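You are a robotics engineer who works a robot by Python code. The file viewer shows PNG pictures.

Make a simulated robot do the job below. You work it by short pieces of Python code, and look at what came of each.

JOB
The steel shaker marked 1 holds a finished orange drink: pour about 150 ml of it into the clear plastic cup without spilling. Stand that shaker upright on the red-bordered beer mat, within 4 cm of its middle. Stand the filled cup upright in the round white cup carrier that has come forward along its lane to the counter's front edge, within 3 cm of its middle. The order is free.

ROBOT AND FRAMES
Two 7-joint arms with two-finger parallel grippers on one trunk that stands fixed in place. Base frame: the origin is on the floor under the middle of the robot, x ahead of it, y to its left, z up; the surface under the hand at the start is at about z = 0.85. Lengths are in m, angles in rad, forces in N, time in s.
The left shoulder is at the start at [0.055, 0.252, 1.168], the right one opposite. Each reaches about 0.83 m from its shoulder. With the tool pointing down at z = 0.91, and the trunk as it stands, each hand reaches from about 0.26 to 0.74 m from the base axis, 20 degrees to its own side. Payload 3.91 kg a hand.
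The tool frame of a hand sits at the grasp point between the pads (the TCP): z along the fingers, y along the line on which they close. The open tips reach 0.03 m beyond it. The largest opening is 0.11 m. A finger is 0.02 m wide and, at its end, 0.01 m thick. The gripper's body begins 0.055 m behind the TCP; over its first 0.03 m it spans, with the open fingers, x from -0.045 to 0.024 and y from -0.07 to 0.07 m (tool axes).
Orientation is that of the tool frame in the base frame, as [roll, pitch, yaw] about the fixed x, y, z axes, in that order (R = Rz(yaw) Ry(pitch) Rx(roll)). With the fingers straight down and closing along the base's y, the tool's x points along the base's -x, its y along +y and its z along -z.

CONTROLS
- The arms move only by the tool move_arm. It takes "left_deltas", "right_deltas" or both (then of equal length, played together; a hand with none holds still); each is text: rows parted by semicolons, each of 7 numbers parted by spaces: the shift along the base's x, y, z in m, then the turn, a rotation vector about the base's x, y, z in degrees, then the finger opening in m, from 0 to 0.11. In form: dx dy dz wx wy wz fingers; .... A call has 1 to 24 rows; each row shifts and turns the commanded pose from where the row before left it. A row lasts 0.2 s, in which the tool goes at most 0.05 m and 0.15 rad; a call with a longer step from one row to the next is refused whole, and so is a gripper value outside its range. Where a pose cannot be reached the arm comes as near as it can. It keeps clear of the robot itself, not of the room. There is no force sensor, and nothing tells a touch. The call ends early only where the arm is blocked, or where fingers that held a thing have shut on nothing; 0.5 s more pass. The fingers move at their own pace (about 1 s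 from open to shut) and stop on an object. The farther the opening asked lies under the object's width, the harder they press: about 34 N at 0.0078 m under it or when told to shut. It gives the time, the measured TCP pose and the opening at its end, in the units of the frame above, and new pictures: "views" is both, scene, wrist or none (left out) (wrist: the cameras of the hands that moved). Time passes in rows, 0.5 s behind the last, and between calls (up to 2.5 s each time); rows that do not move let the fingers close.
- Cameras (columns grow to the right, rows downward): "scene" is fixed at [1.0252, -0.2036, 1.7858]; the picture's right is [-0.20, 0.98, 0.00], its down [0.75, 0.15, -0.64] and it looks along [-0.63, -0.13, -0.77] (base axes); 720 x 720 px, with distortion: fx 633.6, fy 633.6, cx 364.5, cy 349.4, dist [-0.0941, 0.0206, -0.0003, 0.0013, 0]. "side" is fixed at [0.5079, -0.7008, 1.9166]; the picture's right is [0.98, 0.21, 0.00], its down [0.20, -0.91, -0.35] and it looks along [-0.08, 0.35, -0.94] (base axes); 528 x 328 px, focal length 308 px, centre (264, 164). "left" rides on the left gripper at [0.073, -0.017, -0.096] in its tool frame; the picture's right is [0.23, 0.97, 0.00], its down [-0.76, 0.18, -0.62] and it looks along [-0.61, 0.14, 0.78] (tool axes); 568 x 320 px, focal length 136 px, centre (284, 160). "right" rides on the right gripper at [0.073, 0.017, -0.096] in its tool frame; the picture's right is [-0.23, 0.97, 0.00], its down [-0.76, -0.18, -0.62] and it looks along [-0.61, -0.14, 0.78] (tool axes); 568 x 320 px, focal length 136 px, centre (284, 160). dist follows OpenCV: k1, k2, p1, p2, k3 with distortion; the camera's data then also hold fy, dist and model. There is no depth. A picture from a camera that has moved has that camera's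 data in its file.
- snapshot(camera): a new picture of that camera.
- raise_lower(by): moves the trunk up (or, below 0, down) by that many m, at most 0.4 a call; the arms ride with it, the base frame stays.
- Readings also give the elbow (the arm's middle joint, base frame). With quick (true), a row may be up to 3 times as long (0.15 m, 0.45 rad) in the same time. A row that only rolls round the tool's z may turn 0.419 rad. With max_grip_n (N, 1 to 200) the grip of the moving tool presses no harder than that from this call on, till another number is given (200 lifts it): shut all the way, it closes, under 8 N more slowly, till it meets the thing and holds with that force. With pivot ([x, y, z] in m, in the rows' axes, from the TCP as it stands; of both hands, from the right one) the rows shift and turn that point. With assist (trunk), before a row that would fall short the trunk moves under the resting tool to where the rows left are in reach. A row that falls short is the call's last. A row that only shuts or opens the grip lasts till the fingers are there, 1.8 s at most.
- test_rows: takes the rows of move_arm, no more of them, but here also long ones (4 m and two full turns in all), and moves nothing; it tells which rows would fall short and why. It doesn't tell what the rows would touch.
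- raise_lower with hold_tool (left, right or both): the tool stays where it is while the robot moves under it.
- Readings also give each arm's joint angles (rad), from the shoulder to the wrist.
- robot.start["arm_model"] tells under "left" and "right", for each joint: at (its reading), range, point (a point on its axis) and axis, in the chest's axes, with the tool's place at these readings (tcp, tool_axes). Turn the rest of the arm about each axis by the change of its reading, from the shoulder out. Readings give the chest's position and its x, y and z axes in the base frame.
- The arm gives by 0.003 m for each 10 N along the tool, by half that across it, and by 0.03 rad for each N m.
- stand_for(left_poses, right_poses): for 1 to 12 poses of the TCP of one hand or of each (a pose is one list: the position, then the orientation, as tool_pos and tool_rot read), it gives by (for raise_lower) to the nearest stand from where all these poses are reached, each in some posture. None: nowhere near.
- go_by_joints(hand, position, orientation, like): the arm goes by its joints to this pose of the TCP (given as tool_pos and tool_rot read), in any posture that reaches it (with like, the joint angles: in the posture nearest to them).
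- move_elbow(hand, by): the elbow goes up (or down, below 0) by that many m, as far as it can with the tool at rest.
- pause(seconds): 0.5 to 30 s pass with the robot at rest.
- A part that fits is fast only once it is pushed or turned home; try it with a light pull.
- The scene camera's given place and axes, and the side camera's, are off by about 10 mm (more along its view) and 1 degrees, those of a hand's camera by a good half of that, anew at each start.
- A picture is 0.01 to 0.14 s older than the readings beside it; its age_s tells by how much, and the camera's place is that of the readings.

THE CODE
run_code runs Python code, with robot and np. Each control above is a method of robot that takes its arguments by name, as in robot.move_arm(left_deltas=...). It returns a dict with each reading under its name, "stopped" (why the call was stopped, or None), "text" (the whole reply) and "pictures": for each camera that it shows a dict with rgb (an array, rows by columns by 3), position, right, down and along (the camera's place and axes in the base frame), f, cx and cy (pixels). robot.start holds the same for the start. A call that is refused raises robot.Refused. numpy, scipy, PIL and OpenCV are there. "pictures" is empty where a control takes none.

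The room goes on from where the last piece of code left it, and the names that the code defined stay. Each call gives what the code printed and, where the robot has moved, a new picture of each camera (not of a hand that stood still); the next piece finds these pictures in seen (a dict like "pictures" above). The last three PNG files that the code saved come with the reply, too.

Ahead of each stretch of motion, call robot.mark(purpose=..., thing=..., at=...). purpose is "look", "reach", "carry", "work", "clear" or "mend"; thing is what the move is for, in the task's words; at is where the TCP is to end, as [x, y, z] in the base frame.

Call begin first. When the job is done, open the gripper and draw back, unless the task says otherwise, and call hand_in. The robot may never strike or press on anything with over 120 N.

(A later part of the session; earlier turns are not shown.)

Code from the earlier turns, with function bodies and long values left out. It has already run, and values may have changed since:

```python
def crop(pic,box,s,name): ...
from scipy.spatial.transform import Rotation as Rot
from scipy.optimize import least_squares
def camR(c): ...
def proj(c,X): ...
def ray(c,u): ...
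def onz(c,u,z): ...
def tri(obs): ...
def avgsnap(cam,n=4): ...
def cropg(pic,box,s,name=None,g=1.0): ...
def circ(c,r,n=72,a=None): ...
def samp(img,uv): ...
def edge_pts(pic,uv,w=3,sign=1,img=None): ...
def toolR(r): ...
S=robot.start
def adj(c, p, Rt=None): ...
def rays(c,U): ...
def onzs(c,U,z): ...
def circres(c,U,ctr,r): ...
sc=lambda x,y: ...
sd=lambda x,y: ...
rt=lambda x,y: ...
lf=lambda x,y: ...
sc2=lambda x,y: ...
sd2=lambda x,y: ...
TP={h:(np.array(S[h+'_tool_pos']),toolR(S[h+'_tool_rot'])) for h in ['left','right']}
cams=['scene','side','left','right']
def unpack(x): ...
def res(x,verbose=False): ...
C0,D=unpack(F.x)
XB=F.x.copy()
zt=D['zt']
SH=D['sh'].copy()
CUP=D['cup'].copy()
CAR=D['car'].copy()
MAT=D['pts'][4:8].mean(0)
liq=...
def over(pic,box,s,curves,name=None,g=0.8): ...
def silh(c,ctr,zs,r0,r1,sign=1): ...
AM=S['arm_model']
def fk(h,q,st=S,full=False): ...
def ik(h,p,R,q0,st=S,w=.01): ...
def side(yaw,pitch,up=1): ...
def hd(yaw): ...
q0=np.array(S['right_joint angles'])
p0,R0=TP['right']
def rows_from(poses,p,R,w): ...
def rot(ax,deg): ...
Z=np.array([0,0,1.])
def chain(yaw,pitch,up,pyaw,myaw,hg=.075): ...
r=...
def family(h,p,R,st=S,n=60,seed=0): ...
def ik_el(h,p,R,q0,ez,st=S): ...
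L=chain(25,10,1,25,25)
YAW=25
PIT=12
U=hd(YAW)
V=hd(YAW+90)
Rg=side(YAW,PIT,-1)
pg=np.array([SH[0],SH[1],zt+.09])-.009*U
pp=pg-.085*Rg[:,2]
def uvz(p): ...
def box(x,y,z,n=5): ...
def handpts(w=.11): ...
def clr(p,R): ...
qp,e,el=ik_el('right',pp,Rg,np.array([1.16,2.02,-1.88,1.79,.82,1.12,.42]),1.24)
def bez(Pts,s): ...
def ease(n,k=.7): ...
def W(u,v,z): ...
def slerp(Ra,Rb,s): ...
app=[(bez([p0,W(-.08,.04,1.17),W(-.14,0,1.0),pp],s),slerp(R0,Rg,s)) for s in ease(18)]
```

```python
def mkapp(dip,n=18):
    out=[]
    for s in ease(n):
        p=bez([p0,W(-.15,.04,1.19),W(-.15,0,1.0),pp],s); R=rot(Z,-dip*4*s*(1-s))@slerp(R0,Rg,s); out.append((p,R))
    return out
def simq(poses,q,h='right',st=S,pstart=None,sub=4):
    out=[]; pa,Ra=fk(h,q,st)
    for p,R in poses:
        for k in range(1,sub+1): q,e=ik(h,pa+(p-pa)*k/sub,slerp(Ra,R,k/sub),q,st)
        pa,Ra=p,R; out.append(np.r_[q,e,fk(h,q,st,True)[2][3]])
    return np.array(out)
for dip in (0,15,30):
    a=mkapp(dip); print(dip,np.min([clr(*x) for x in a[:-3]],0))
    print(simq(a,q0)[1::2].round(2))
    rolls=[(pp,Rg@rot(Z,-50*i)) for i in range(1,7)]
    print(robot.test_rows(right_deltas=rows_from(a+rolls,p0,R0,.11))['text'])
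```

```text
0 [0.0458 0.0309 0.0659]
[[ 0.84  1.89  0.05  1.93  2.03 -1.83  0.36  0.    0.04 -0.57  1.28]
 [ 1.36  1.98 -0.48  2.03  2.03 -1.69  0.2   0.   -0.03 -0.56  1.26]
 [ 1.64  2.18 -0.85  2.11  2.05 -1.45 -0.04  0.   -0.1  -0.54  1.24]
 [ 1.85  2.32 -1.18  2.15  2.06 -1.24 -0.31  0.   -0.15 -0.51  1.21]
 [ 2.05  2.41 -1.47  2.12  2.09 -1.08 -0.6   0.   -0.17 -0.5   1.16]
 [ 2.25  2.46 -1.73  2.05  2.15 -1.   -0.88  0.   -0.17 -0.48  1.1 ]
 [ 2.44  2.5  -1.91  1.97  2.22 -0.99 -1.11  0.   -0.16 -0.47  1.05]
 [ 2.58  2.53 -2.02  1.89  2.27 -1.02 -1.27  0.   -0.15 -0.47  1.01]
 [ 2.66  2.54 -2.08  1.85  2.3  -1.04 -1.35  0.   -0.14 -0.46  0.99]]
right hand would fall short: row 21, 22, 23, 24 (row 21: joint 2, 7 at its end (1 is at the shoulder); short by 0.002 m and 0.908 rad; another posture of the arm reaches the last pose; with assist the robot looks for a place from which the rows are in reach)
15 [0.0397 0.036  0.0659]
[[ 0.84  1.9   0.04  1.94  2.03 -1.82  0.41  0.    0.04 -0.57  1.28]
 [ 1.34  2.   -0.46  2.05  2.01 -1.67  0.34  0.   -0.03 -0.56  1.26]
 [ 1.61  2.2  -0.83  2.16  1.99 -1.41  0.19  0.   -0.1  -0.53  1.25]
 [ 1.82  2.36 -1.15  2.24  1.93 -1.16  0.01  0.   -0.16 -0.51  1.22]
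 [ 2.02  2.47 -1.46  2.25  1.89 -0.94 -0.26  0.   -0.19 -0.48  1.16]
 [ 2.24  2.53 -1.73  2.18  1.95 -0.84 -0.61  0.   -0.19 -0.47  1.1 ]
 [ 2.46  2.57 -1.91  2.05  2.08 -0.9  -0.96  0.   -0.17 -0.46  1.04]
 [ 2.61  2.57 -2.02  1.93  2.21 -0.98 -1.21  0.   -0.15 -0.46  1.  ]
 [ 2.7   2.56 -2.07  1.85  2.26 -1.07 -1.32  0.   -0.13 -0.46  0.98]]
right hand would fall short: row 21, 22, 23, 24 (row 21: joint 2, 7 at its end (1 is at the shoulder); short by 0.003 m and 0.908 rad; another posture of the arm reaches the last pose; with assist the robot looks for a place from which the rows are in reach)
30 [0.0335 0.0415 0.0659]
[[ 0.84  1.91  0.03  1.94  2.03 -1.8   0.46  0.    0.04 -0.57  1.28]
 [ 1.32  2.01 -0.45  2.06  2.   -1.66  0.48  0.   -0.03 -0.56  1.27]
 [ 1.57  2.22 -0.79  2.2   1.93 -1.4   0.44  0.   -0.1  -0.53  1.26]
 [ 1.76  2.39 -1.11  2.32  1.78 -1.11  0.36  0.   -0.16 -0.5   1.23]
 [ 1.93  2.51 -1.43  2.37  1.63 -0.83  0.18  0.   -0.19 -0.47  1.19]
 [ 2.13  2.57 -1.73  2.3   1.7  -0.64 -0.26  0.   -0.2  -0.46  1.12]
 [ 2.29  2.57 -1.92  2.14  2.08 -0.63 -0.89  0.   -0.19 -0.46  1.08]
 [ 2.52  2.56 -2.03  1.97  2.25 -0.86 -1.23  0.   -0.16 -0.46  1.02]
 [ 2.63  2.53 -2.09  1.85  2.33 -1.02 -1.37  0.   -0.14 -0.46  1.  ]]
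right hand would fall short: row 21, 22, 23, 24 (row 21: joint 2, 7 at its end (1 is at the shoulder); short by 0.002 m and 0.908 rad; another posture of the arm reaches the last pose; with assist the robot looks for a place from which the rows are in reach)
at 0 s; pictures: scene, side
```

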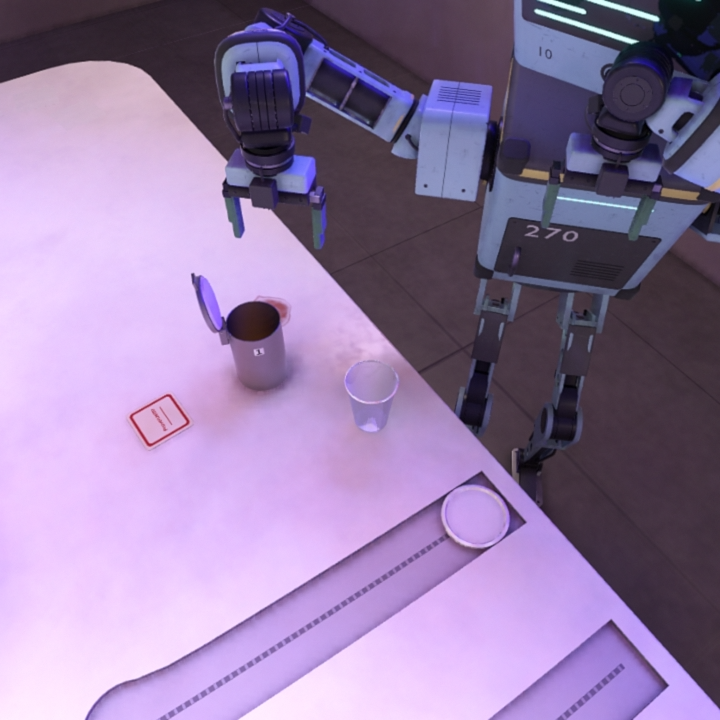

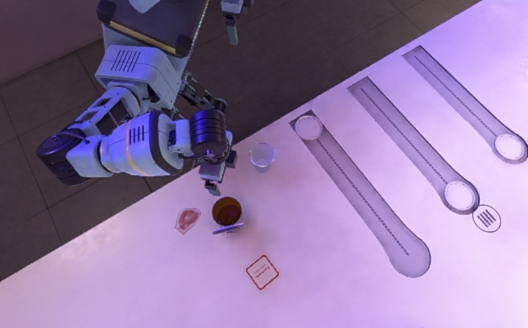

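```python
def vol_left(tilt,r=.0455,H=.137):
    y=np.linspace(-r,r,2001); hh=np.clip(H-(r-y)*np.tan(np.radians(tilt)),0,None); return np.trapezoid(hh*2*np.sqrt(r*r-y*y),y)*1e6
print([(t,round(vol_left(t))) for t in (60,65,68,70,72,74,76,78,80,82,84,86,88)])
LIP=Rg.T@(SH[:3]+.0455*V-pg)
def pourpose(tl,pyaw,hz,bk,lip=None):
    lip=LIP if lip is None else lip
    R=rot(hd(pyaw),-tl)@rot(Z,pyaw-YAW)@Rg; return CUP[:3]+hz*Z-bk*hd(pyaw+90)-R@lip,R
app=mkapp(0)
qa=simq(app,q0)[-1,:7]
for pyaw in (0,12,25):
    Rm=side(0,PIT,-1); pm=np.array([*MAT,zt+.092]); Rc=side(40,PIT,-1); pc=np.array([*CUP[:2],zt+.09]); pk=np.array([*CAR[:2],zt+.09])
    rest=[(pg,Rg),(pg+.04*Z,Rg),pourpose(30,pyaw,.06,.09),pourpose(62,pyaw,.04,.02),pourpose(88,pyaw,.025,.015),pourpose(40,pyaw,.06,.08),(pm+.03*Z,Rm),(pm,Rm),(pm-.1*Rm[:,2],Rm),(pc-.1*Rc[:,2],Rc),(pc,Rc),(pk,Rc),(pk-.1*Rc[:,2],Rc)]
    print(pyaw); print(simq(rest,qa,sub=10).round(2))
    print(robot.test_rows(right_deltas=rows_from(app[1::2]+rest,p0,R0,.11))['text'])
```

```text
[(60, 383), (65, 295), (68, 246), (70, 214), (72, 184), (74, 155), (76, 127), (78, 102), (80, 78), (82, 56), (84, 37), (86, 20), (88, 7)]
0
[[ 2.78  2.44 -2.3   1.89  2.21 -0.82 -1.29  0.   -0.1  -0.48  0.98]
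 [ 2.72  2.4  -2.2   1.95  2.21 -0.81 -1.19  0.   -0.1  -0.5   1.  ]
 [ 2.97  2.47 -2.54  2.39  0.45 -0.62 -0.09  0.   -0.06 -0.47  0.95]
 [ 2.97  2.52 -2.57  2.51  0.3  -0.65 -0.55  0.15 -0.07 -0.46  0.94]
 [ 2.97  2.57 -2.57  2.51  0.26 -0.55 -1.    0.21 -0.07 -0.45  0.93]
 [ 2.97  2.44 -2.56  2.44  0.31 -0.66 -0.12  0.   -0.06 -0.48  0.95]
 [ 2.23  1.66 -2.27  1.44  0.83  0.32  0.7   0.    0.05 -0.59  1.15]
 [ 2.22  1.6  -2.39  1.38  1.07  0.43  0.52  0.    0.07 -0.59  1.15]
 [ 2.02  1.92 -2.09  1.63  0.7   0.38  0.73  0.   -0.03 -0.57  1.15]
 [ 1.8   1.94 -2.05  2.25  0.42  0.42  0.64  0.   -0.04 -0.57  1.17]
 [ 2.29  1.6  -2.54  2.2   1.21  0.31 -0.07  0.    0.07 -0.59  1.15]
 [ 2.11  0.7  -2.35  1.93  2.35  0.68 -0.7   0.    0.32 -0.45  1.18]
 [ 2.23  1.   -2.47  2.21  2.25  0.66 -0.79  0.    0.25 -0.52  1.19]]
right hand would fall short: row 13, 14, 15 (row 13: joint 4 at its end (1 is at the shoulder); short by 0.024 m and 0.192 rad; another posture of the arm reaches the last pose; with assist the robot looks for a place from which the rows are in reach)
12
[[ 2.78  2.44 -2.3   1.89  2.21 -0.82 -1.29  0.   -0.1  -0.48  0.98]
 [ 2.72  2.4  -2.2   1.95  2.21 -0.81 -1.19  0.   -0.1  -0.5   1.  ]
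 [ 2.97  2.3  -2.55  2.23  0.85 -0.44 -0.37  0.   -0.04 -0.51  0.98]
 [ 2.55  1.89 -2.57  2.46 -0.48 -0.66  0.58  0.   -0.01 -0.57  1.1 ]
 [ 2.44  1.76 -2.57  2.5  -0.7  -0.87  0.34  0.    0.02 -0.58  1.12]
 [ 2.47  1.96 -2.36  2.28 -0.23 -0.34  0.79  0.   -0.03 -0.57  1.1 ]
 [ 2.62  1.71 -2.57  1.44  0.57  0.27  0.9   0.    0.05 -0.58  1.13]
 [ 2.41  1.61 -2.57  1.38  1.05  0.42  0.53  0.    0.07 -0.59  1.15]
 [ 2.09  1.94 -2.13  1.63  0.61  0.36  0.8   0.   -0.04 -0.57  1.14]
 [ 1.87  1.95 -2.1   2.25  0.35  0.41  0.71  0.   -0.04 -0.57  1.16]
 [ 2.31  1.6  -2.57  2.2   1.21  0.3  -0.07  0.    0.07 -0.59  1.15]
 [ 2.12  0.7  -2.36  1.93  2.35  0.69 -0.69  0.    0.33 -0.45  1.18]
 [ 2.24  0.99 -2.49  2.21  2.25  0.66 -0.78  0.    0.25 -0.52  1.2 ]]
every row is in reach
25
[[ 2.78  2.44 -2.3   1.89  2.21 -0.82 -1.29  0.   -0.1  -0.48  0.98]
 [ 2.72  2.4  -2.2   1.95  2.21 -0.81 -1.19  0.   -0.1  -0.5   1.  ]
 [ 2.77  1.92 -2.57  2.05  1.84 -0.11 -1.14  0.    0.   -0.57  1.08]
 [ 2.03  1.76 -2.09  2.32  2.28  0.42 -2.06  0.    0.02 -0.58  1.15]
 [ 1.98  1.74 -2.08  2.38  2.19  0.59 -2.46  0.    0.03 -0.58  1.15]
 [ 2.45  1.82 -2.34  2.1   2.07  0.07 -1.46  0.    0.01 -0.58  1.12]
 [ 2.8   1.84 -2.57  1.49  2.86 -0.22 -1.53  0.04  0.02 -0.58  1.1 ]
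 [ 2.77  1.87 -2.57  1.51  2.86 -0.21 -1.55  0.1   0.01 -0.57  1.09]
 [ 2.54  2.08 -2.29  1.63  2.81 -0.32 -1.58  0.   -0.05 -0.55  1.08]
 [ 2.36  2.13 -2.38  2.25  2.68 -0.43 -1.68  0.   -0.08 -0.54  1.09]
 [ 2.5   1.81 -2.57  2.27  2.86 -0.12 -1.74  0.1   0.01 -0.58  1.12]
 [ 2.11  0.7  -2.35  1.93  2.35  0.68 -0.7   0.    0.32 -0.45  1.18]
 [ 2.23  1.   -2.48  2.21  2.25  0.66 -0.78  0.    0.25 -0.52  1.19]]
every row is in reach
at 0 s; pictures: scene, side
```

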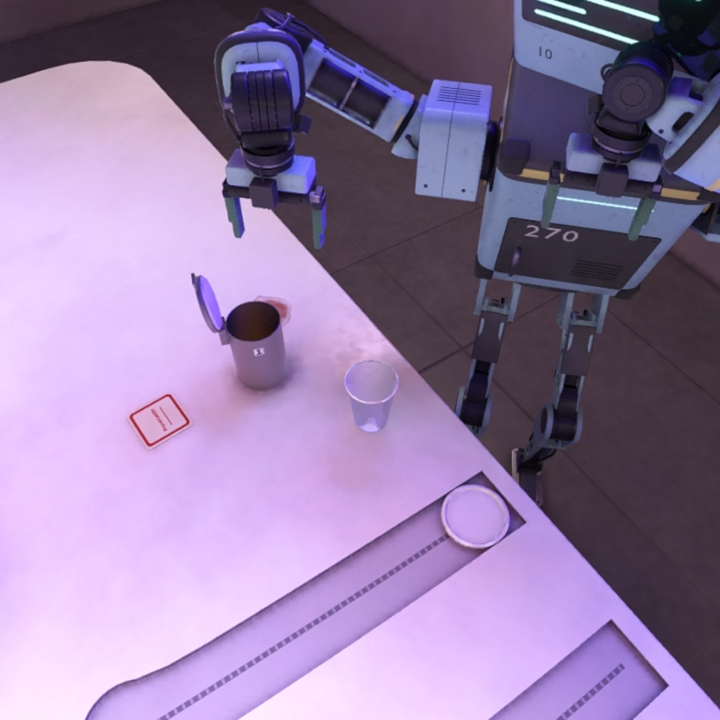

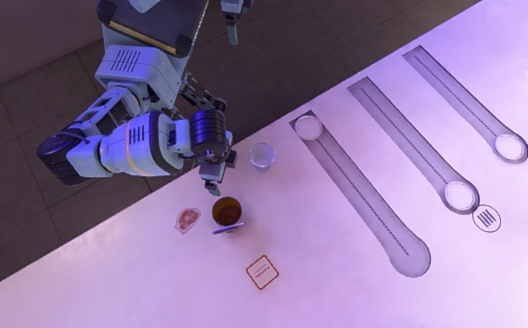

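```python
cmd=[p0.copy(),R0.copy()]
def go(poses,w,**kw):
    global last
    r=robot.move_arm(right_deltas=rows_from(poses,cmd[0],cmd[1],w),**kw); last=r
    cmd[0],cmd[1]=poses[-1][0].copy(),poses[-1][1].copy()
    print('t',r['time'],'stopped',r['stopped'],'pos',r['right_tool_pos'],'err',np.array(r['right_tool_pos'])-cmd[0],'roterr',np.degrees(Rot.from_matrix(toolR(r['right_tool_rot'])@cmd[1].T).as_rotvec()).round(2),'w',r['right_width'],'q',r['right_joint angles'],'el',r['right_elbow'],'chest',r['chest position'])
    return r
robot.mark(purpose='reach',thing='steel shaker marked 1',at=[float(v) for v in pg])
r=go(app,.11); print(r['text'])
```

```text
t 4.0 stopped None pos [0.2768, -0.5709, 0.9628] err [-0.0001 -0.0015  0.0004] roterr [-0.03  0.07  0.16] w 0.1098 q [2.567, 2.494, -2.1, 1.847, 2.412, -0.972, -1.435] el [-0.1438, -0.4724, 1.018] chest [0.0374, -0.0001, 1.1773]
time: 4.0
left_tool_pos: [0.2969, -0.035, 1.2518]
left_tool_rot: [-3.141, -0.001, -3.141]
left_width: 0.1102
left_joint angles: [2.45, 0.07, -1.166, 1.717, -1.014, 1.887, -1.306]
left_elbow: [0.3489, 0.2472, 1.3288]
right_tool_pos: [0.2768, -0.5709, 0.9628]
right_tool_rot: [3.141, 1.36, -2.703]
right_width: 0.1098
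right_joint angles: [2.567, 2.494, -2.1, 1.847, 2.412, -0.972, -1.435]
right_elbow: [-0.1438, -0.4724, 1.018]
right joints allow a turn about the tool's z of: [4.712, -1.571]
trunk travel left (down, up): [-0.429, 0.085]
chest position: [0.0374, -0.0001, 1.1773]
chest axes: [[0.9171, 0.0, -0.3986], [0.0, 1.0, 0.0], [0.3986, 0.0, 0.9171]]
at 4 s; pictures: scene, right, side
```

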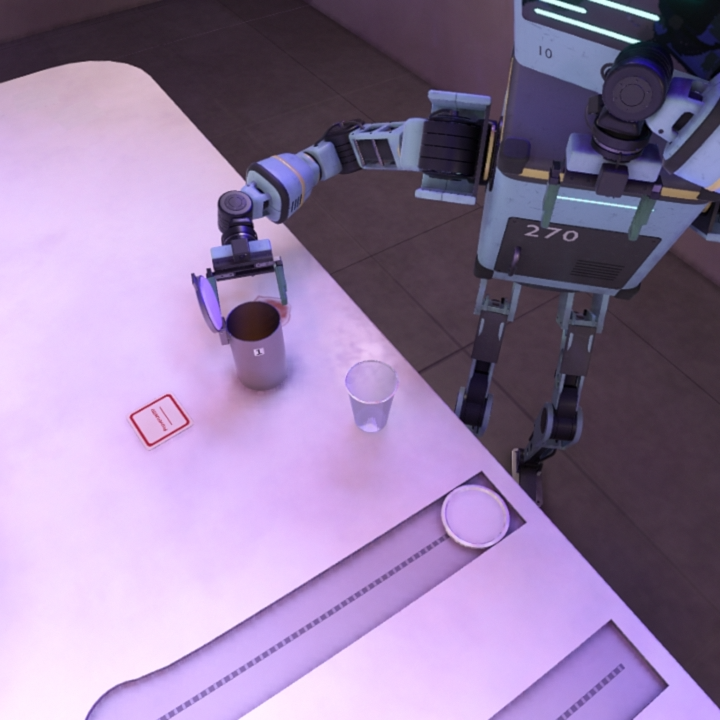

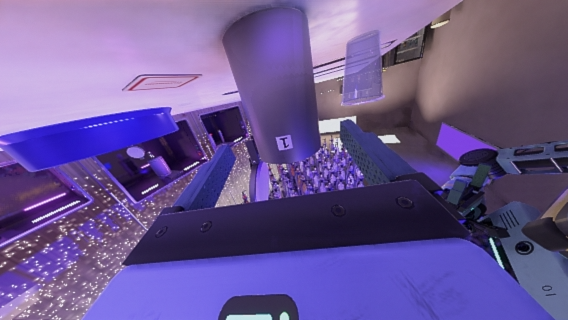

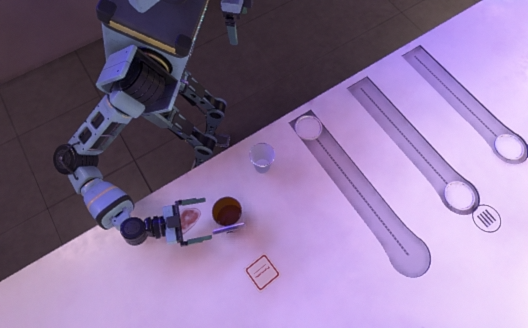

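```python
def cal(c,k,st,x=None):
    x=XB if x is None else x
    i=cams.index(k); return adj(c,x[6*i:6*i+6],toolR(st[k+'_tool_rot']) if k in TP else None)
A1={k:avgsnap(k,3) for k in ['scene','side','right']}; S1=last
C1={k:cal(A1[k],k,S1) for k in A1}
def fing(st,w=None):
    p=np.array(st['right_tool_pos']);R=toolR(st['right_tool_rot']); w=st['right_width'] if w is None else w
    return np.array([p+R@[a*.009,b*w/2,z] for a in(-1,1) for b in (-1,1) for z in np.linspace(-.05,.0274,12)])
matc=np.vstack([np.linspace([*D['pts'][4+i],zt+.002],[*D['pts'][4+(i+1)%4],zt+.002],12) for i in range(4)])
cur=[circ(SH[:3],.046),circ([*SH[:2],zt],.0465),circ(CUP[:3],CUP[3]),circ([*CUP[:2],zt],.0288),fing(S1),matc]
over(C1['right'],(110,0,400,180),5,cur,'a.png',.7);over(C1['side'],(160,180,260,260),12,cur,'b.png');over(C1['scene'],(185,230,305,400),7,cur,'c.png');
```

```text
scene noise 1.0638480024833554
side noise 1.089145727081738
right noise 5.68517343568433
at 4 s; pictures: a.png, b.png, c.png
```

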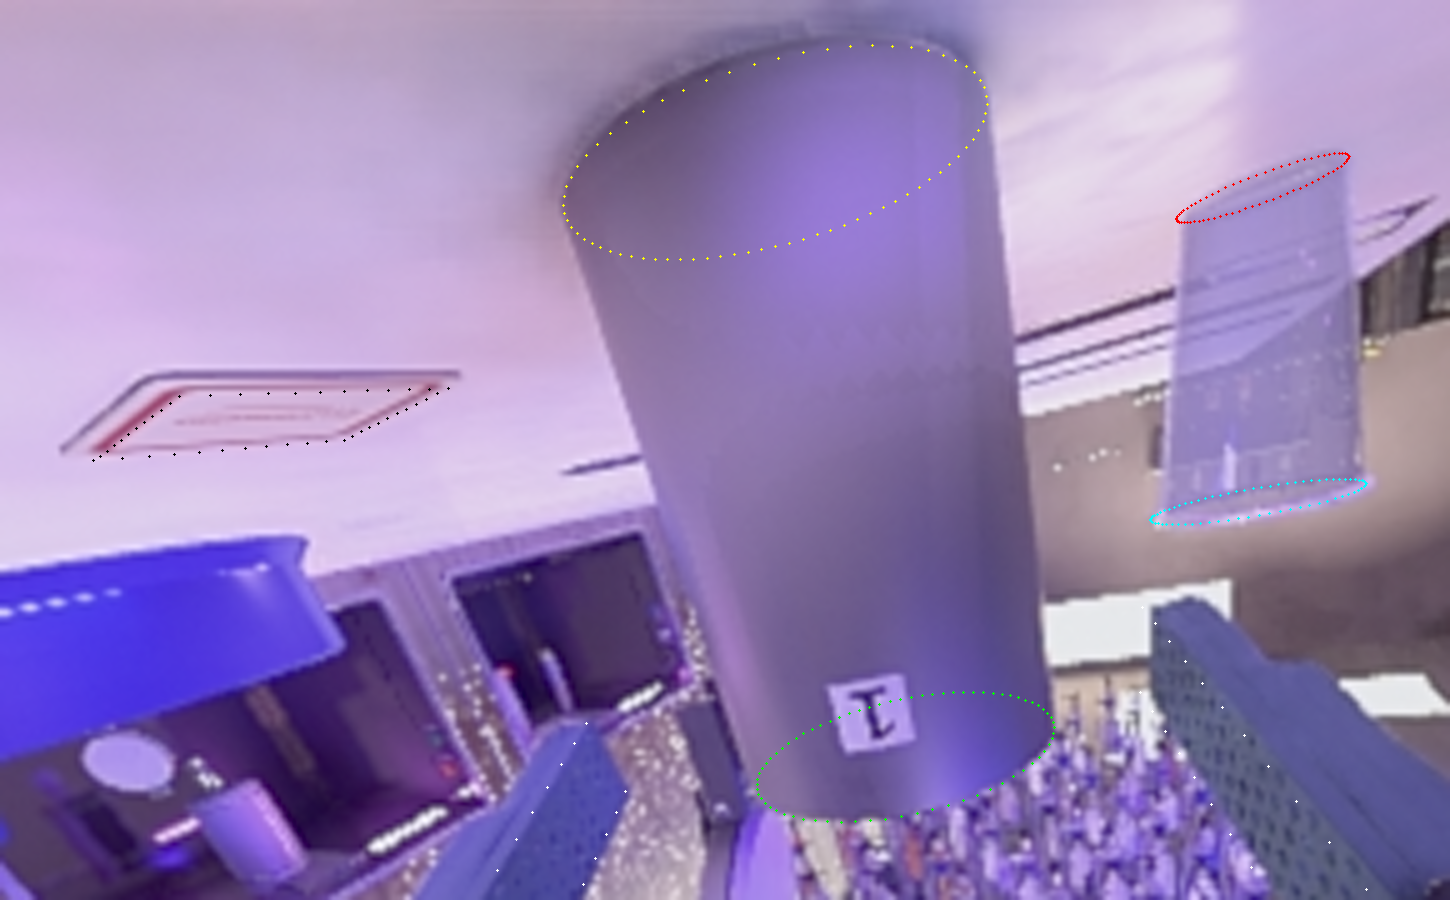

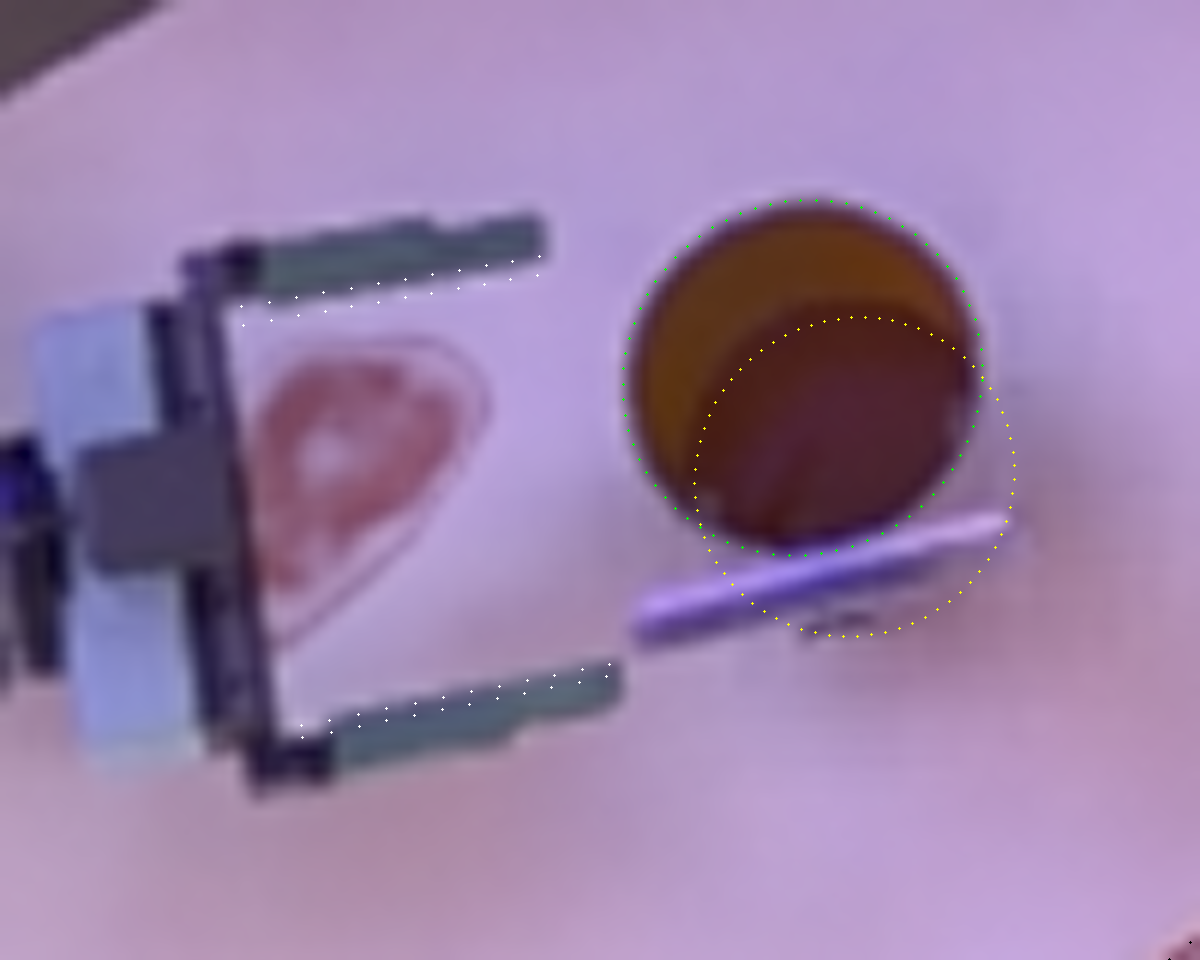

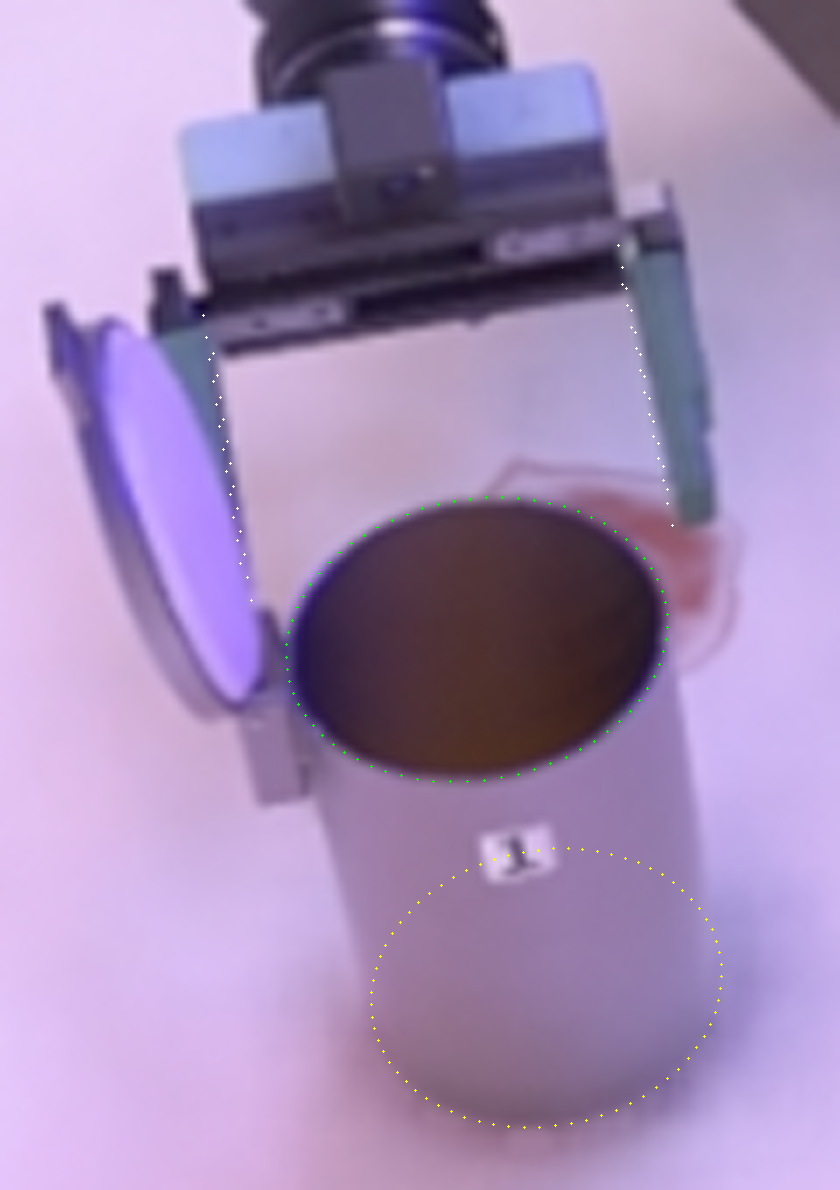

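```python
r1=lambda x,y:(110+x/5,y/5)
ob1=dict(mat={4:r1(172,387),5:r1(446,382),7:r1(88,455)},
 base=[r1(600,113),r1(700,62),r1(800,39),r1(880,35),r1(950,48)],
 top=[r1(800,820),r1(870,821),r1(950,806),r1(1020,772)],
 sil=[r1(580,275),r1(612,370),r1(640,455),r1(1000,200),r1(1014,310),r1(1030,480),r1(1044,620)],
 csil=[r1(1180,260),r1(1170,400),r1(1352,240),r1(1362,400)])
def lined(c,Us,ctr):
    Dd=rays(c,Us); o=np.array(c['position']); t=((np.array(ctr[:2])-o[:2])@Dd[:,:2].T)/np.sum(Dd[:,:2]**2,1); X=o+Dd*t[:,None]
    return np.linalg.norm(X[:,:2]-ctr[:2],axis=1),X[:,2]
def res2(x,verbose=False):
    C,d=unpack(x); c=cal(A1['right'],'right',S1,x); r={}
    r['m']=np.concatenate([(proj(c,[*d['pts'][i],d['zt']+.002])[0]-u)/.8 for i,u in ob1['mat'].items()])
    r['b']=circres(c,ob1['base'],[*d['sh'][:2],d['zt']],x[-1])/.8
    r['t']=circres(c,ob1['top'],d['sh'][:3],x[-1])/.8
    r['s']=(lined(c,ob1['sil'],d['sh'])[0]-x[-1])/.0008
    p=np.array(S1['right_tool_pos']);R=toolR(S1['right_tool_rot'])
    r['f']=np.r_[proj(C['scene'],p+R@[d['w'],.06,d['L']])[0]-[185+695/7,230+524/7],proj(C['side'],p+R@[0,.06,d['L']])[0]-[160+545/12,180+237/12],proj(C['side'],p+R@[0,-.06,d['L']])[0]-[160+622/12,180+683/12]]/.7
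    if verbose: print({k:v.round(1) for k,v in r.items()})
    return np.r_[res(x),np.concatenate(list(r.values()))]
F=least_squares(res2,np.r_[XB,.0465],loss='soft_l1',x_scale=.01); res2(F.x,True); XB=F.x.copy(); C0,D=unpack(XB); print(D,XB[-1]); print(np.sqrt(np.diag(np.linalg.inv(F.jac.T@F.jac)))[24:39])
C1={k:cal(A1[k],k,S1) for k in A1}
zt=D['zt']; SH=D['sh'].copy(); CUP=D['cup'].copy(); CAR=D['car'].copy(); MAT=D['pts'][4:8].mean(0); print(MAT)
print(lined(C1['right'],ob1['csil'],CUP))
for rr in (.045,.0455,.046):
    f=least_squares(lambda p:np.concatenate([circres(C0[k],liq[k],[SH[0],SH[1],p[0]],rr) for k in liq]),[.89]); print(rr,f.x-zt,np.std(f.fun))
print(silh(C0['scene'],CUP,np.arange(.86,.925,.01),.026,.04))
cropg(A1['right'],(325,20,400,115),10,'a.png',.8);
```

```text
{'m': array([-0.1,  0.6, -0.3,  0.2, -0.1, -0. ]), 'b': array([-1.7, -0.8,  0.4,  1. ,  0.9]), 't': array([ 0. , -0. ,  0.4, -0.2]), 's': array([-0. , -0.1, -0.1,  0. ,  0.7,  0.1, -0.1]), 'f': array([-0. , -0. , -0.5,  0.7, -0.6,  0.2])}
{'zt': np.float64(0.8529955349435244), 'sh': array([ 0.3605, -0.5311,  0.9919,  0.0455]), 'cup': array([ 0.4254, -0.3136,  0.9661,  0.0428]), 'car': array([ 0.569 , -0.1175,  0.8531,  0.0544]), 'L': np.float64(0.028823551842108056), 'w': np.float64(0.009169180215787144), 'pts': array([[ 0.4884, -0.114 ],
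       [ 0.5661, -0.0368],
       [ 0.6944,  0.0935],
       [ 0.7722,  0.1715],
       [ 0.4466, -0.6838],
       [ 0.4979, -0.6217],
       [ 0.5601, -0.6727],
       [ 0.5087, -0.7354],
       [ 0.1768, -0.5979]])} 0.04696375543617796
[0.0006 0.0007 0.0007 0.001  0.0002 0.0009 0.0007 0.0011 0.0003 0.0013
 0.001  0.0015 0.0004 0.0013 0.0004]
[ 0.5033 -0.6784]
(array([0.0287, 0.0336, 0.0304, 0.0378]), array([0.868 , 0.9179, 0.8794, 0.9344]))
0.045 [0.0327] 0.19184660320804287
0.0455 [0.0308] 0.17191767706394248
0.046 [0.029] 0.16286888580038594
[[0.86   0.0299 7.6473 0.0292 7.1828]
 [0.87   0.0313 6.746  0.0304 6.1954]
 [0.88   0.0317 6.1754 0.0308 5.37  ]
 [0.89   0.033  5.6251 0.032  5.6496]
 [0.9    0.0344 4.712  0.0332 5.0946]
 [0.91   0.0359 3.8287 0.0345 4.8006]
 [0.92   0.0365 3.4684 0.036  4.8044]]
at 4 s; pictures: a.png
```

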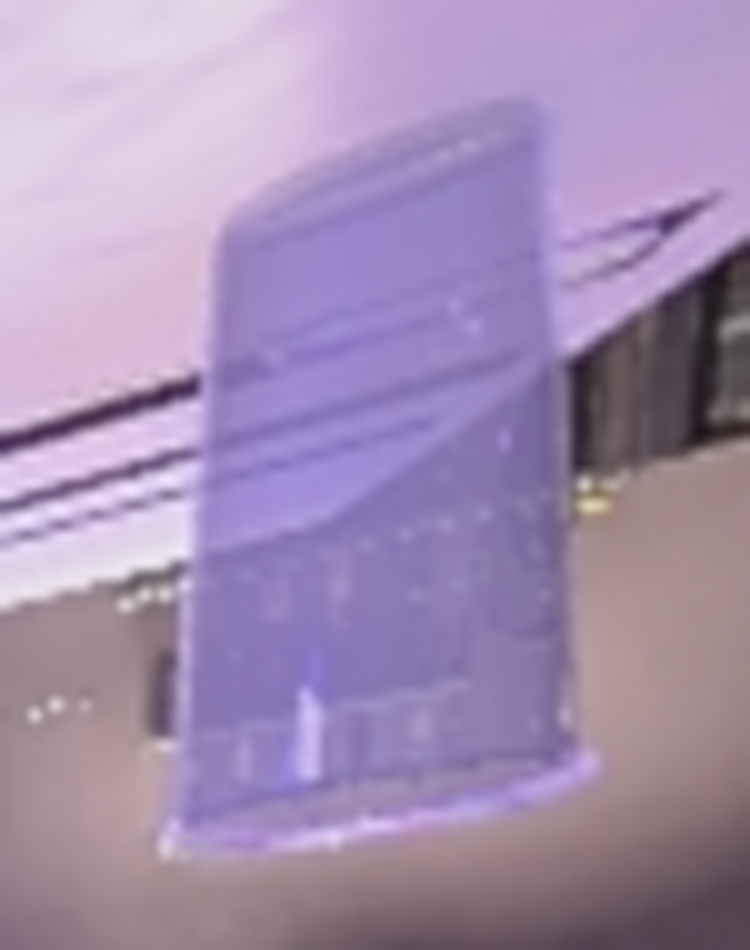

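```python
pg=np.array([SH[0],SH[1],zt+.09])-.009*U
pa=cmd[0].copy()
poses=[(pa+(pg-pa)*s,Rg) for s in ease(7,.9)]+[(pg,Rg)]*2
r=go(poses,[.11]*8+[.08],max_grip_n=34)
```

```text
t 6.2 stopped None pos [0.3524, -0.5356, 0.9448] err [ 0.0001 -0.0007  0.0018] roterr [-0.05  0.25 -0.01] w 0.0936 q [2.69, 2.372, -2.316, 1.878, 2.337, -0.749, -1.384] el [-0.1004, -0.4993, 1.0089] chest [0.0374, -0.0001, 1.1773]
at 6 s; pictures: scene, right, side
```

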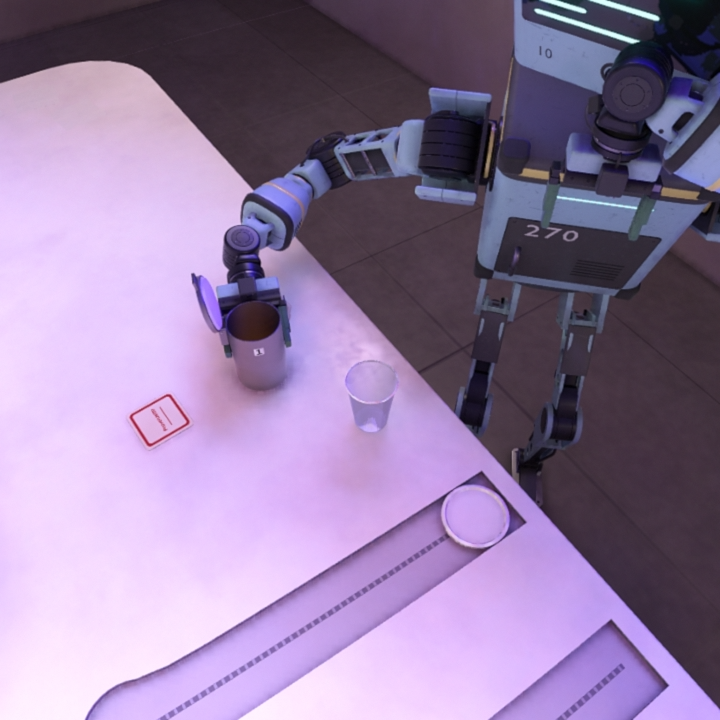

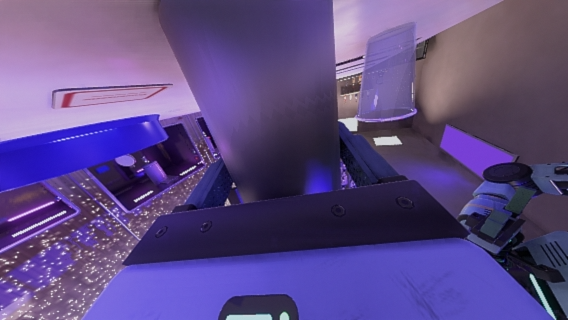

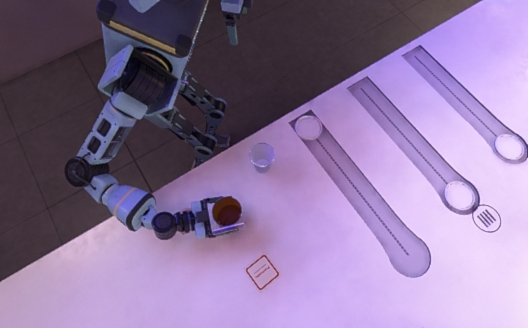

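```python
S2=last; A2={k:avgsnap(k,3) for k in ['scene','right']}; C2={k:cal(A2[k],k,S2) for k in A2}
pG=np.array(S2['right_tool_pos']); RG=toolR(S2['right_tool_rot'])
totool=lambda X:(np.atleast_2d(X)-pG)@RG
LIP=totool(SH[:3]+.046*V)[0]
shk=totool(np.vstack([circ([*SH[:2],z],.047,48) for z in np.linspace(zt,SH[2],29)]))
rimT=totool(circ(SH[:3],.0455)); baseT=totool(circ([*SH[:2],zt],.047)); tabT=totool([0.3936,-0.6047,1.107])
def cupclr(p,R):
    o=[]
    for pts in (shk,handpts(.094)):
        X=p+pts@R.T; r=np.hypot(*(X[:,:2]-CUP[:2]).T); rc=np.interp(X[:,2],[zt,CUP[2]-.005,CUP[2]-.004],[.029,.042,.044])
        o+=[np.hypot(np.maximum(r-rc,0),np.maximum(X[:,2]-CUP[2]-.001,0)).min(),X[:,2].min()-zt]
    return np.array(o)
def PP(tl):
    hz=np.interp(tl,[55,70,85],[.045,.030,.024]); bk=np.interp(tl,[55,70,85],[.024,.016,.014]); return pourpose(tl,25,hz,bk)
pe,Re=PP(58)
carry=[]
for s in ease(16,.85):
    p=bez([pg,pg+[0,0,.07],pe-.06*V+[0,0,.005],pe],s); k=np.clip((s-.12)/.88,0,1)**1.4
    carry.append((p,slerp(Rg,Re,k)))
for p,R in carry+[PP(t) for t in (65,70,75,80,85,88)]: print(p,cupclr(p,R))
print(simq(carry+[PP(t) for t in (70,80,88)],np.array(S2['right_joint angles']),st=S2).round(2))
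print(robot.test_rows(right_deltas=rows_from(carry+[PP(t) for t in (65,70,75,80,85,92)],cmd[0],cmd[1],.08))['text'])
cur=[circ(CUP[:3],CUP[3]),circ([*CUP[:2],zt],.0288)]
over(C2['right'],(345,10,430,130),9,cur,'a.png',.8);
```

```text
scene noise 1.0638447240046334
right noise 2.9216178206634744
[ 0.3525 -0.5348  0.9469] [0.1353 0.0019 0.1293 0.0225]
[ 0.3535 -0.5341  0.9541] [0.1343 0.0091 0.1274 0.0297]
[ 0.3563 -0.5322  0.9635] [0.1316 0.0186 0.122  0.0391]
[ 0.362  -0.5281  0.9741] [0.1263 0.0284 0.1165 0.049 ]
[ 0.371  -0.5215  0.9849] [0.1184 0.0372 0.1081 0.058 ]
[ 0.383  -0.5121  0.995 ] [0.1082 0.0447 0.0971 0.0659]
[ 0.3974 -0.5001  1.0038] [0.0965 0.051  0.0842 0.0725]
[ 0.4127 -0.486   1.011 ] [0.0843 0.056  0.0709 0.0778]
[ 0.4274 -0.4706  1.0164] [0.0724 0.0602 0.0584 0.0819]
[ 0.44   -0.4549  1.0201] [0.0616 0.0639 0.048  0.0853]
[ 0.4494 -0.4398  1.0224] [0.0516 0.0674 0.0386 0.0882]
[ 0.455  -0.4261  1.0234] [0.0428 0.0708 0.0281 0.0909]
[ 0.4572 -0.4145  1.0236] [0.0352 0.0741 0.0196 0.0933]
[ 0.4568 -0.4056  1.0234] [0.0291 0.0772 0.0131 0.0955]
[ 0.4552 -0.3994  1.023 ] [0.0247 0.0795 0.0088 0.0971]
[ 0.454  -0.3963  1.0227] [0.0224 0.0808 0.0067 0.098 ]
[ 0.4514 -0.3908  1.0235] [0.0194 0.0886 0.0031 0.102 ]
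[ 0.4494 -0.3864  1.0239] [0.0168 0.0948 0.0017 0.101 ]
[ 0.448  -0.3834  1.027 ] [0.0178 0.1043 0.0034 0.1033]
[ 0.4464 -0.38    1.0299] [0.0187 0.1141 0.0051 0.1059]
[ 0.4446 -0.3762  1.0325] [0.0195 0.1241 0.0066 0.1087]
[ 0.4437 -0.3742  1.0351] [0.021  0.1314 0.0084 0.1117]
[[ 2.68  2.37 -2.31  1.89  2.34 -0.75 -1.38  0.   -0.1  -0.5   1.01]
 [ 2.67  2.37 -2.29  1.9   2.34 -0.74 -1.36  0.   -0.1  -0.5   1.01]
 [ 2.66  2.35 -2.27  1.92  2.33 -0.73 -1.33  0.   -0.1  -0.5   1.02]
 [ 2.65  2.33 -2.26  1.95  2.32 -0.7  -1.31  0.   -0.1  -0.51  1.02]
 [ 2.64  2.31 -2.25  1.98  2.29 -0.65 -1.3   0.   -0.1  -0.51  1.03]
 [ 2.64  2.28 -2.26  2.02  2.25 -0.59 -1.29  0.   -0.09 -0.52  1.03]
 [ 2.64  2.24 -2.27  2.06  2.19 -0.51 -1.29  0.   -0.08 -0.53  1.04]
 [ 2.63  2.18 -2.3   2.09  2.12 -0.41 -1.29  0.   -0.07 -0.54  1.05]
 [ 2.61  2.11 -2.32  2.13  2.04 -0.28 -1.28  0.   -0.06 -0.55  1.06]
 [ 2.52  2.02 -2.32  2.16  1.94 -0.13 -1.25  0.   -0.04 -0.56  1.09]
 [ 2.22  1.88 -2.15  2.2   1.97  0.09 -1.31  0.   -0.02 -0.58  1.14]
 [ 2.04  1.82 -2.03  2.23  2.12  0.22 -1.54  0.    0.   -0.58  1.15]
 [ 1.97  1.78 -1.99  2.25  2.2   0.3  -1.7   0.    0.01 -0.58  1.16]
 [ 1.93  1.77 -1.97  2.28  2.23  0.36 -1.82  0.    0.02 -0.58  1.16]
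 [ 1.91  1.76 -1.97  2.3   2.24  0.4  -1.9   0.    0.02 -0.58  1.16]
 [ 1.9   1.75 -1.97  2.31  2.24  0.42 -1.93  0.    0.02 -0.58  1.16]
 [ 1.87  1.73 -1.98  2.34  2.21  0.52 -2.13  0.    0.03 -0.58  1.16]
 [ 1.85  1.73 -1.97  2.37  2.19  0.58 -2.3   0.    0.03 -0.59  1.16]
 [ 1.84  1.72 -1.97  2.38  2.17  0.62 -2.43  0.    0.03 -0.59  1.16]]
every row is in reach
at 6 s; pictures: scene, side, a.png
```

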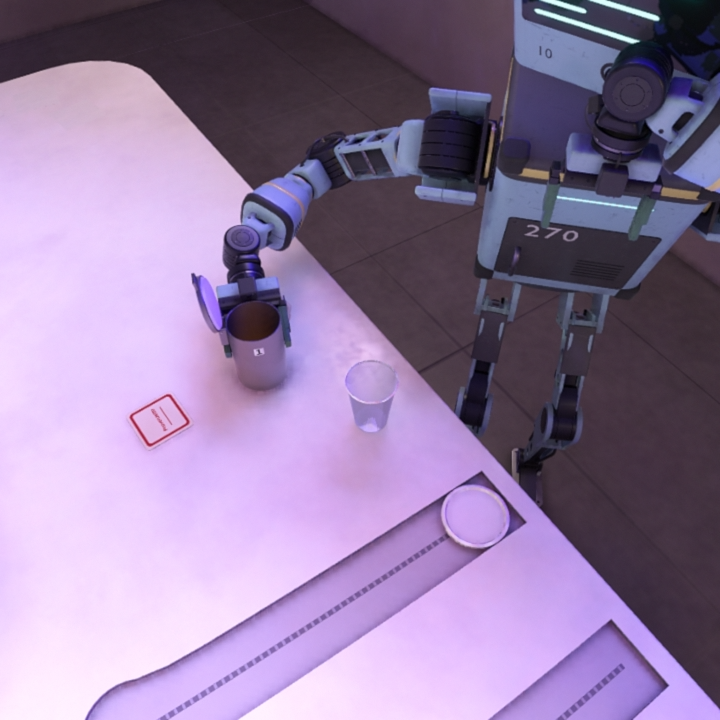

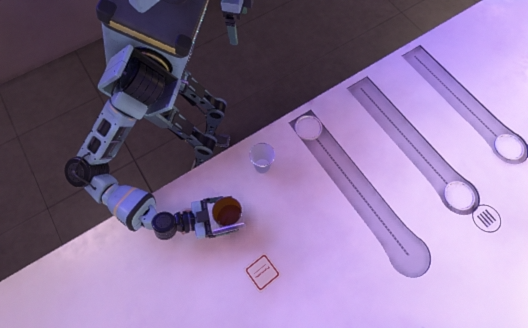

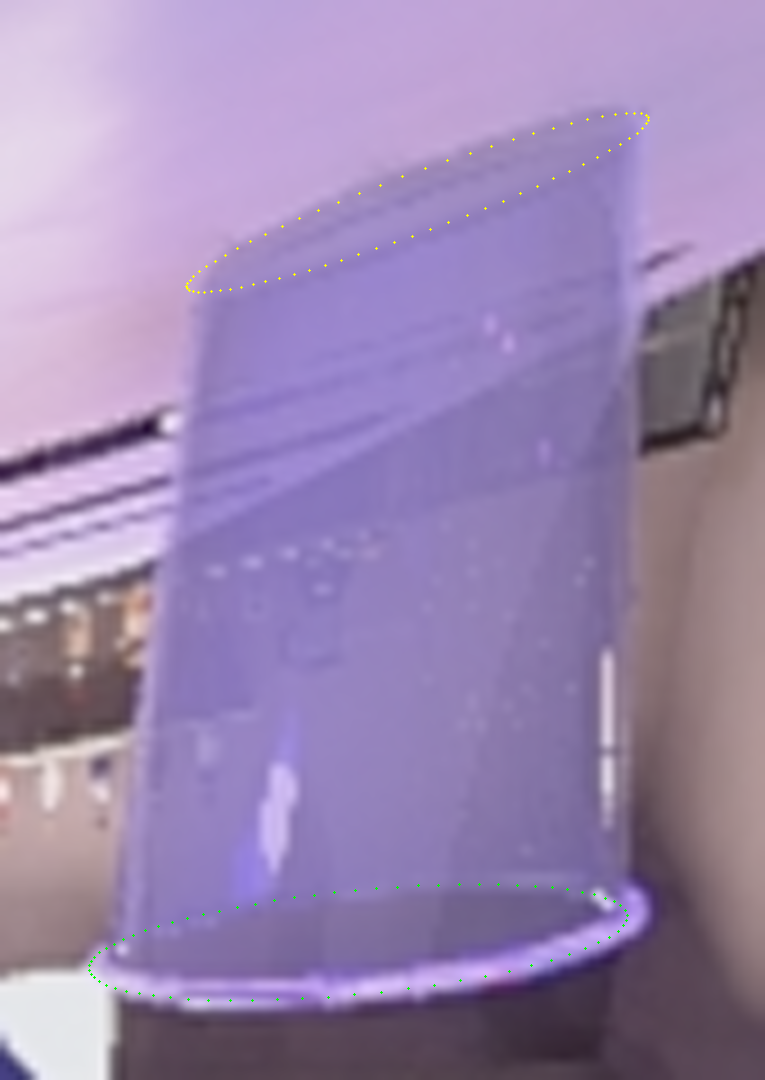

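```python
def PP(tl):
    hz=np.interp(tl,[55,70,85],[.057,.041,.030]); bk=np.interp(tl,[55,70,85],[.024,.016,.014]); return pourpose(tl,25,hz,bk)
pe,Re=PP(56)
carry=[]
for s in ease(17,.85):
    p=bez([pg,pg+[0,0,.08],pe-.06*V+[0,0,.005],pe],s); k=np.clip((s-.12)/.88,0,1)**1.4
    carry.append((p,slerp(Rg,Re,k)))
print(np.min([cupclr(*x) for x in carry[1:]],0))
t=robot.test_rows(right_deltas=rows_from(carry+[PP(t) for t in (65,70,75,80,85,92)],cmd[0],cmd[1],.08))['text']; print(t)
assert t.startswith('every')
robot.mark(purpose='carry',thing='steel shaker marked 1, to the clear plastic cup',at=[float(v) for v in pe])
r=go(carry,.08)
def look(ks=('scene','side','right','left'),n=3):
    st=robot.snapshot(camera='scene'); st=st if 'right_tool_pos' in st else last
    return {k:cal(avgsnap(k,n),k,st) for k in ks},st
C3,S3=look()
def held(st,T): return np.array(st['right_tool_pos'])+T@toolR(st['right_tool_rot']).T
cur=[held(S3,rimT),held(S3,baseT),circ(CUP[:3],CUP[3]),circ([*CUP[:2],zt],.0288),held(S3,tabT)]
over(C3['scene'],(250,270,430,450),6,cur,'a.png');over(C3['left'],(60,30,220,160),7,cur,'b.png');over(C3['side'],(215,105,315,215),9,cur,'c.png');
```

```text
[0.0332 0.0096 0.0172 0.0302]
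every row is in reach
t 10.1 stopped None pos [0.4548, -0.3989, 1.0334] err [ 0.0002 -0.0012 -0.001 ] roterr [-0.16  0.01  0.34] w 0.0936 q [1.684, 1.759, -1.73, 2.311, 2.25, 0.407, -1.864] el [0.0217, -0.5844, 1.176] chest [0.0378, -0.0004, 1.1773]
scene noise 1.0656238109612453
side noise 1.0865686715691059
right noise 2.401253835514905
left noise 3.569602061836423
at 10 s; pictures: scene, right, side, a.png, b.png, c.png
```

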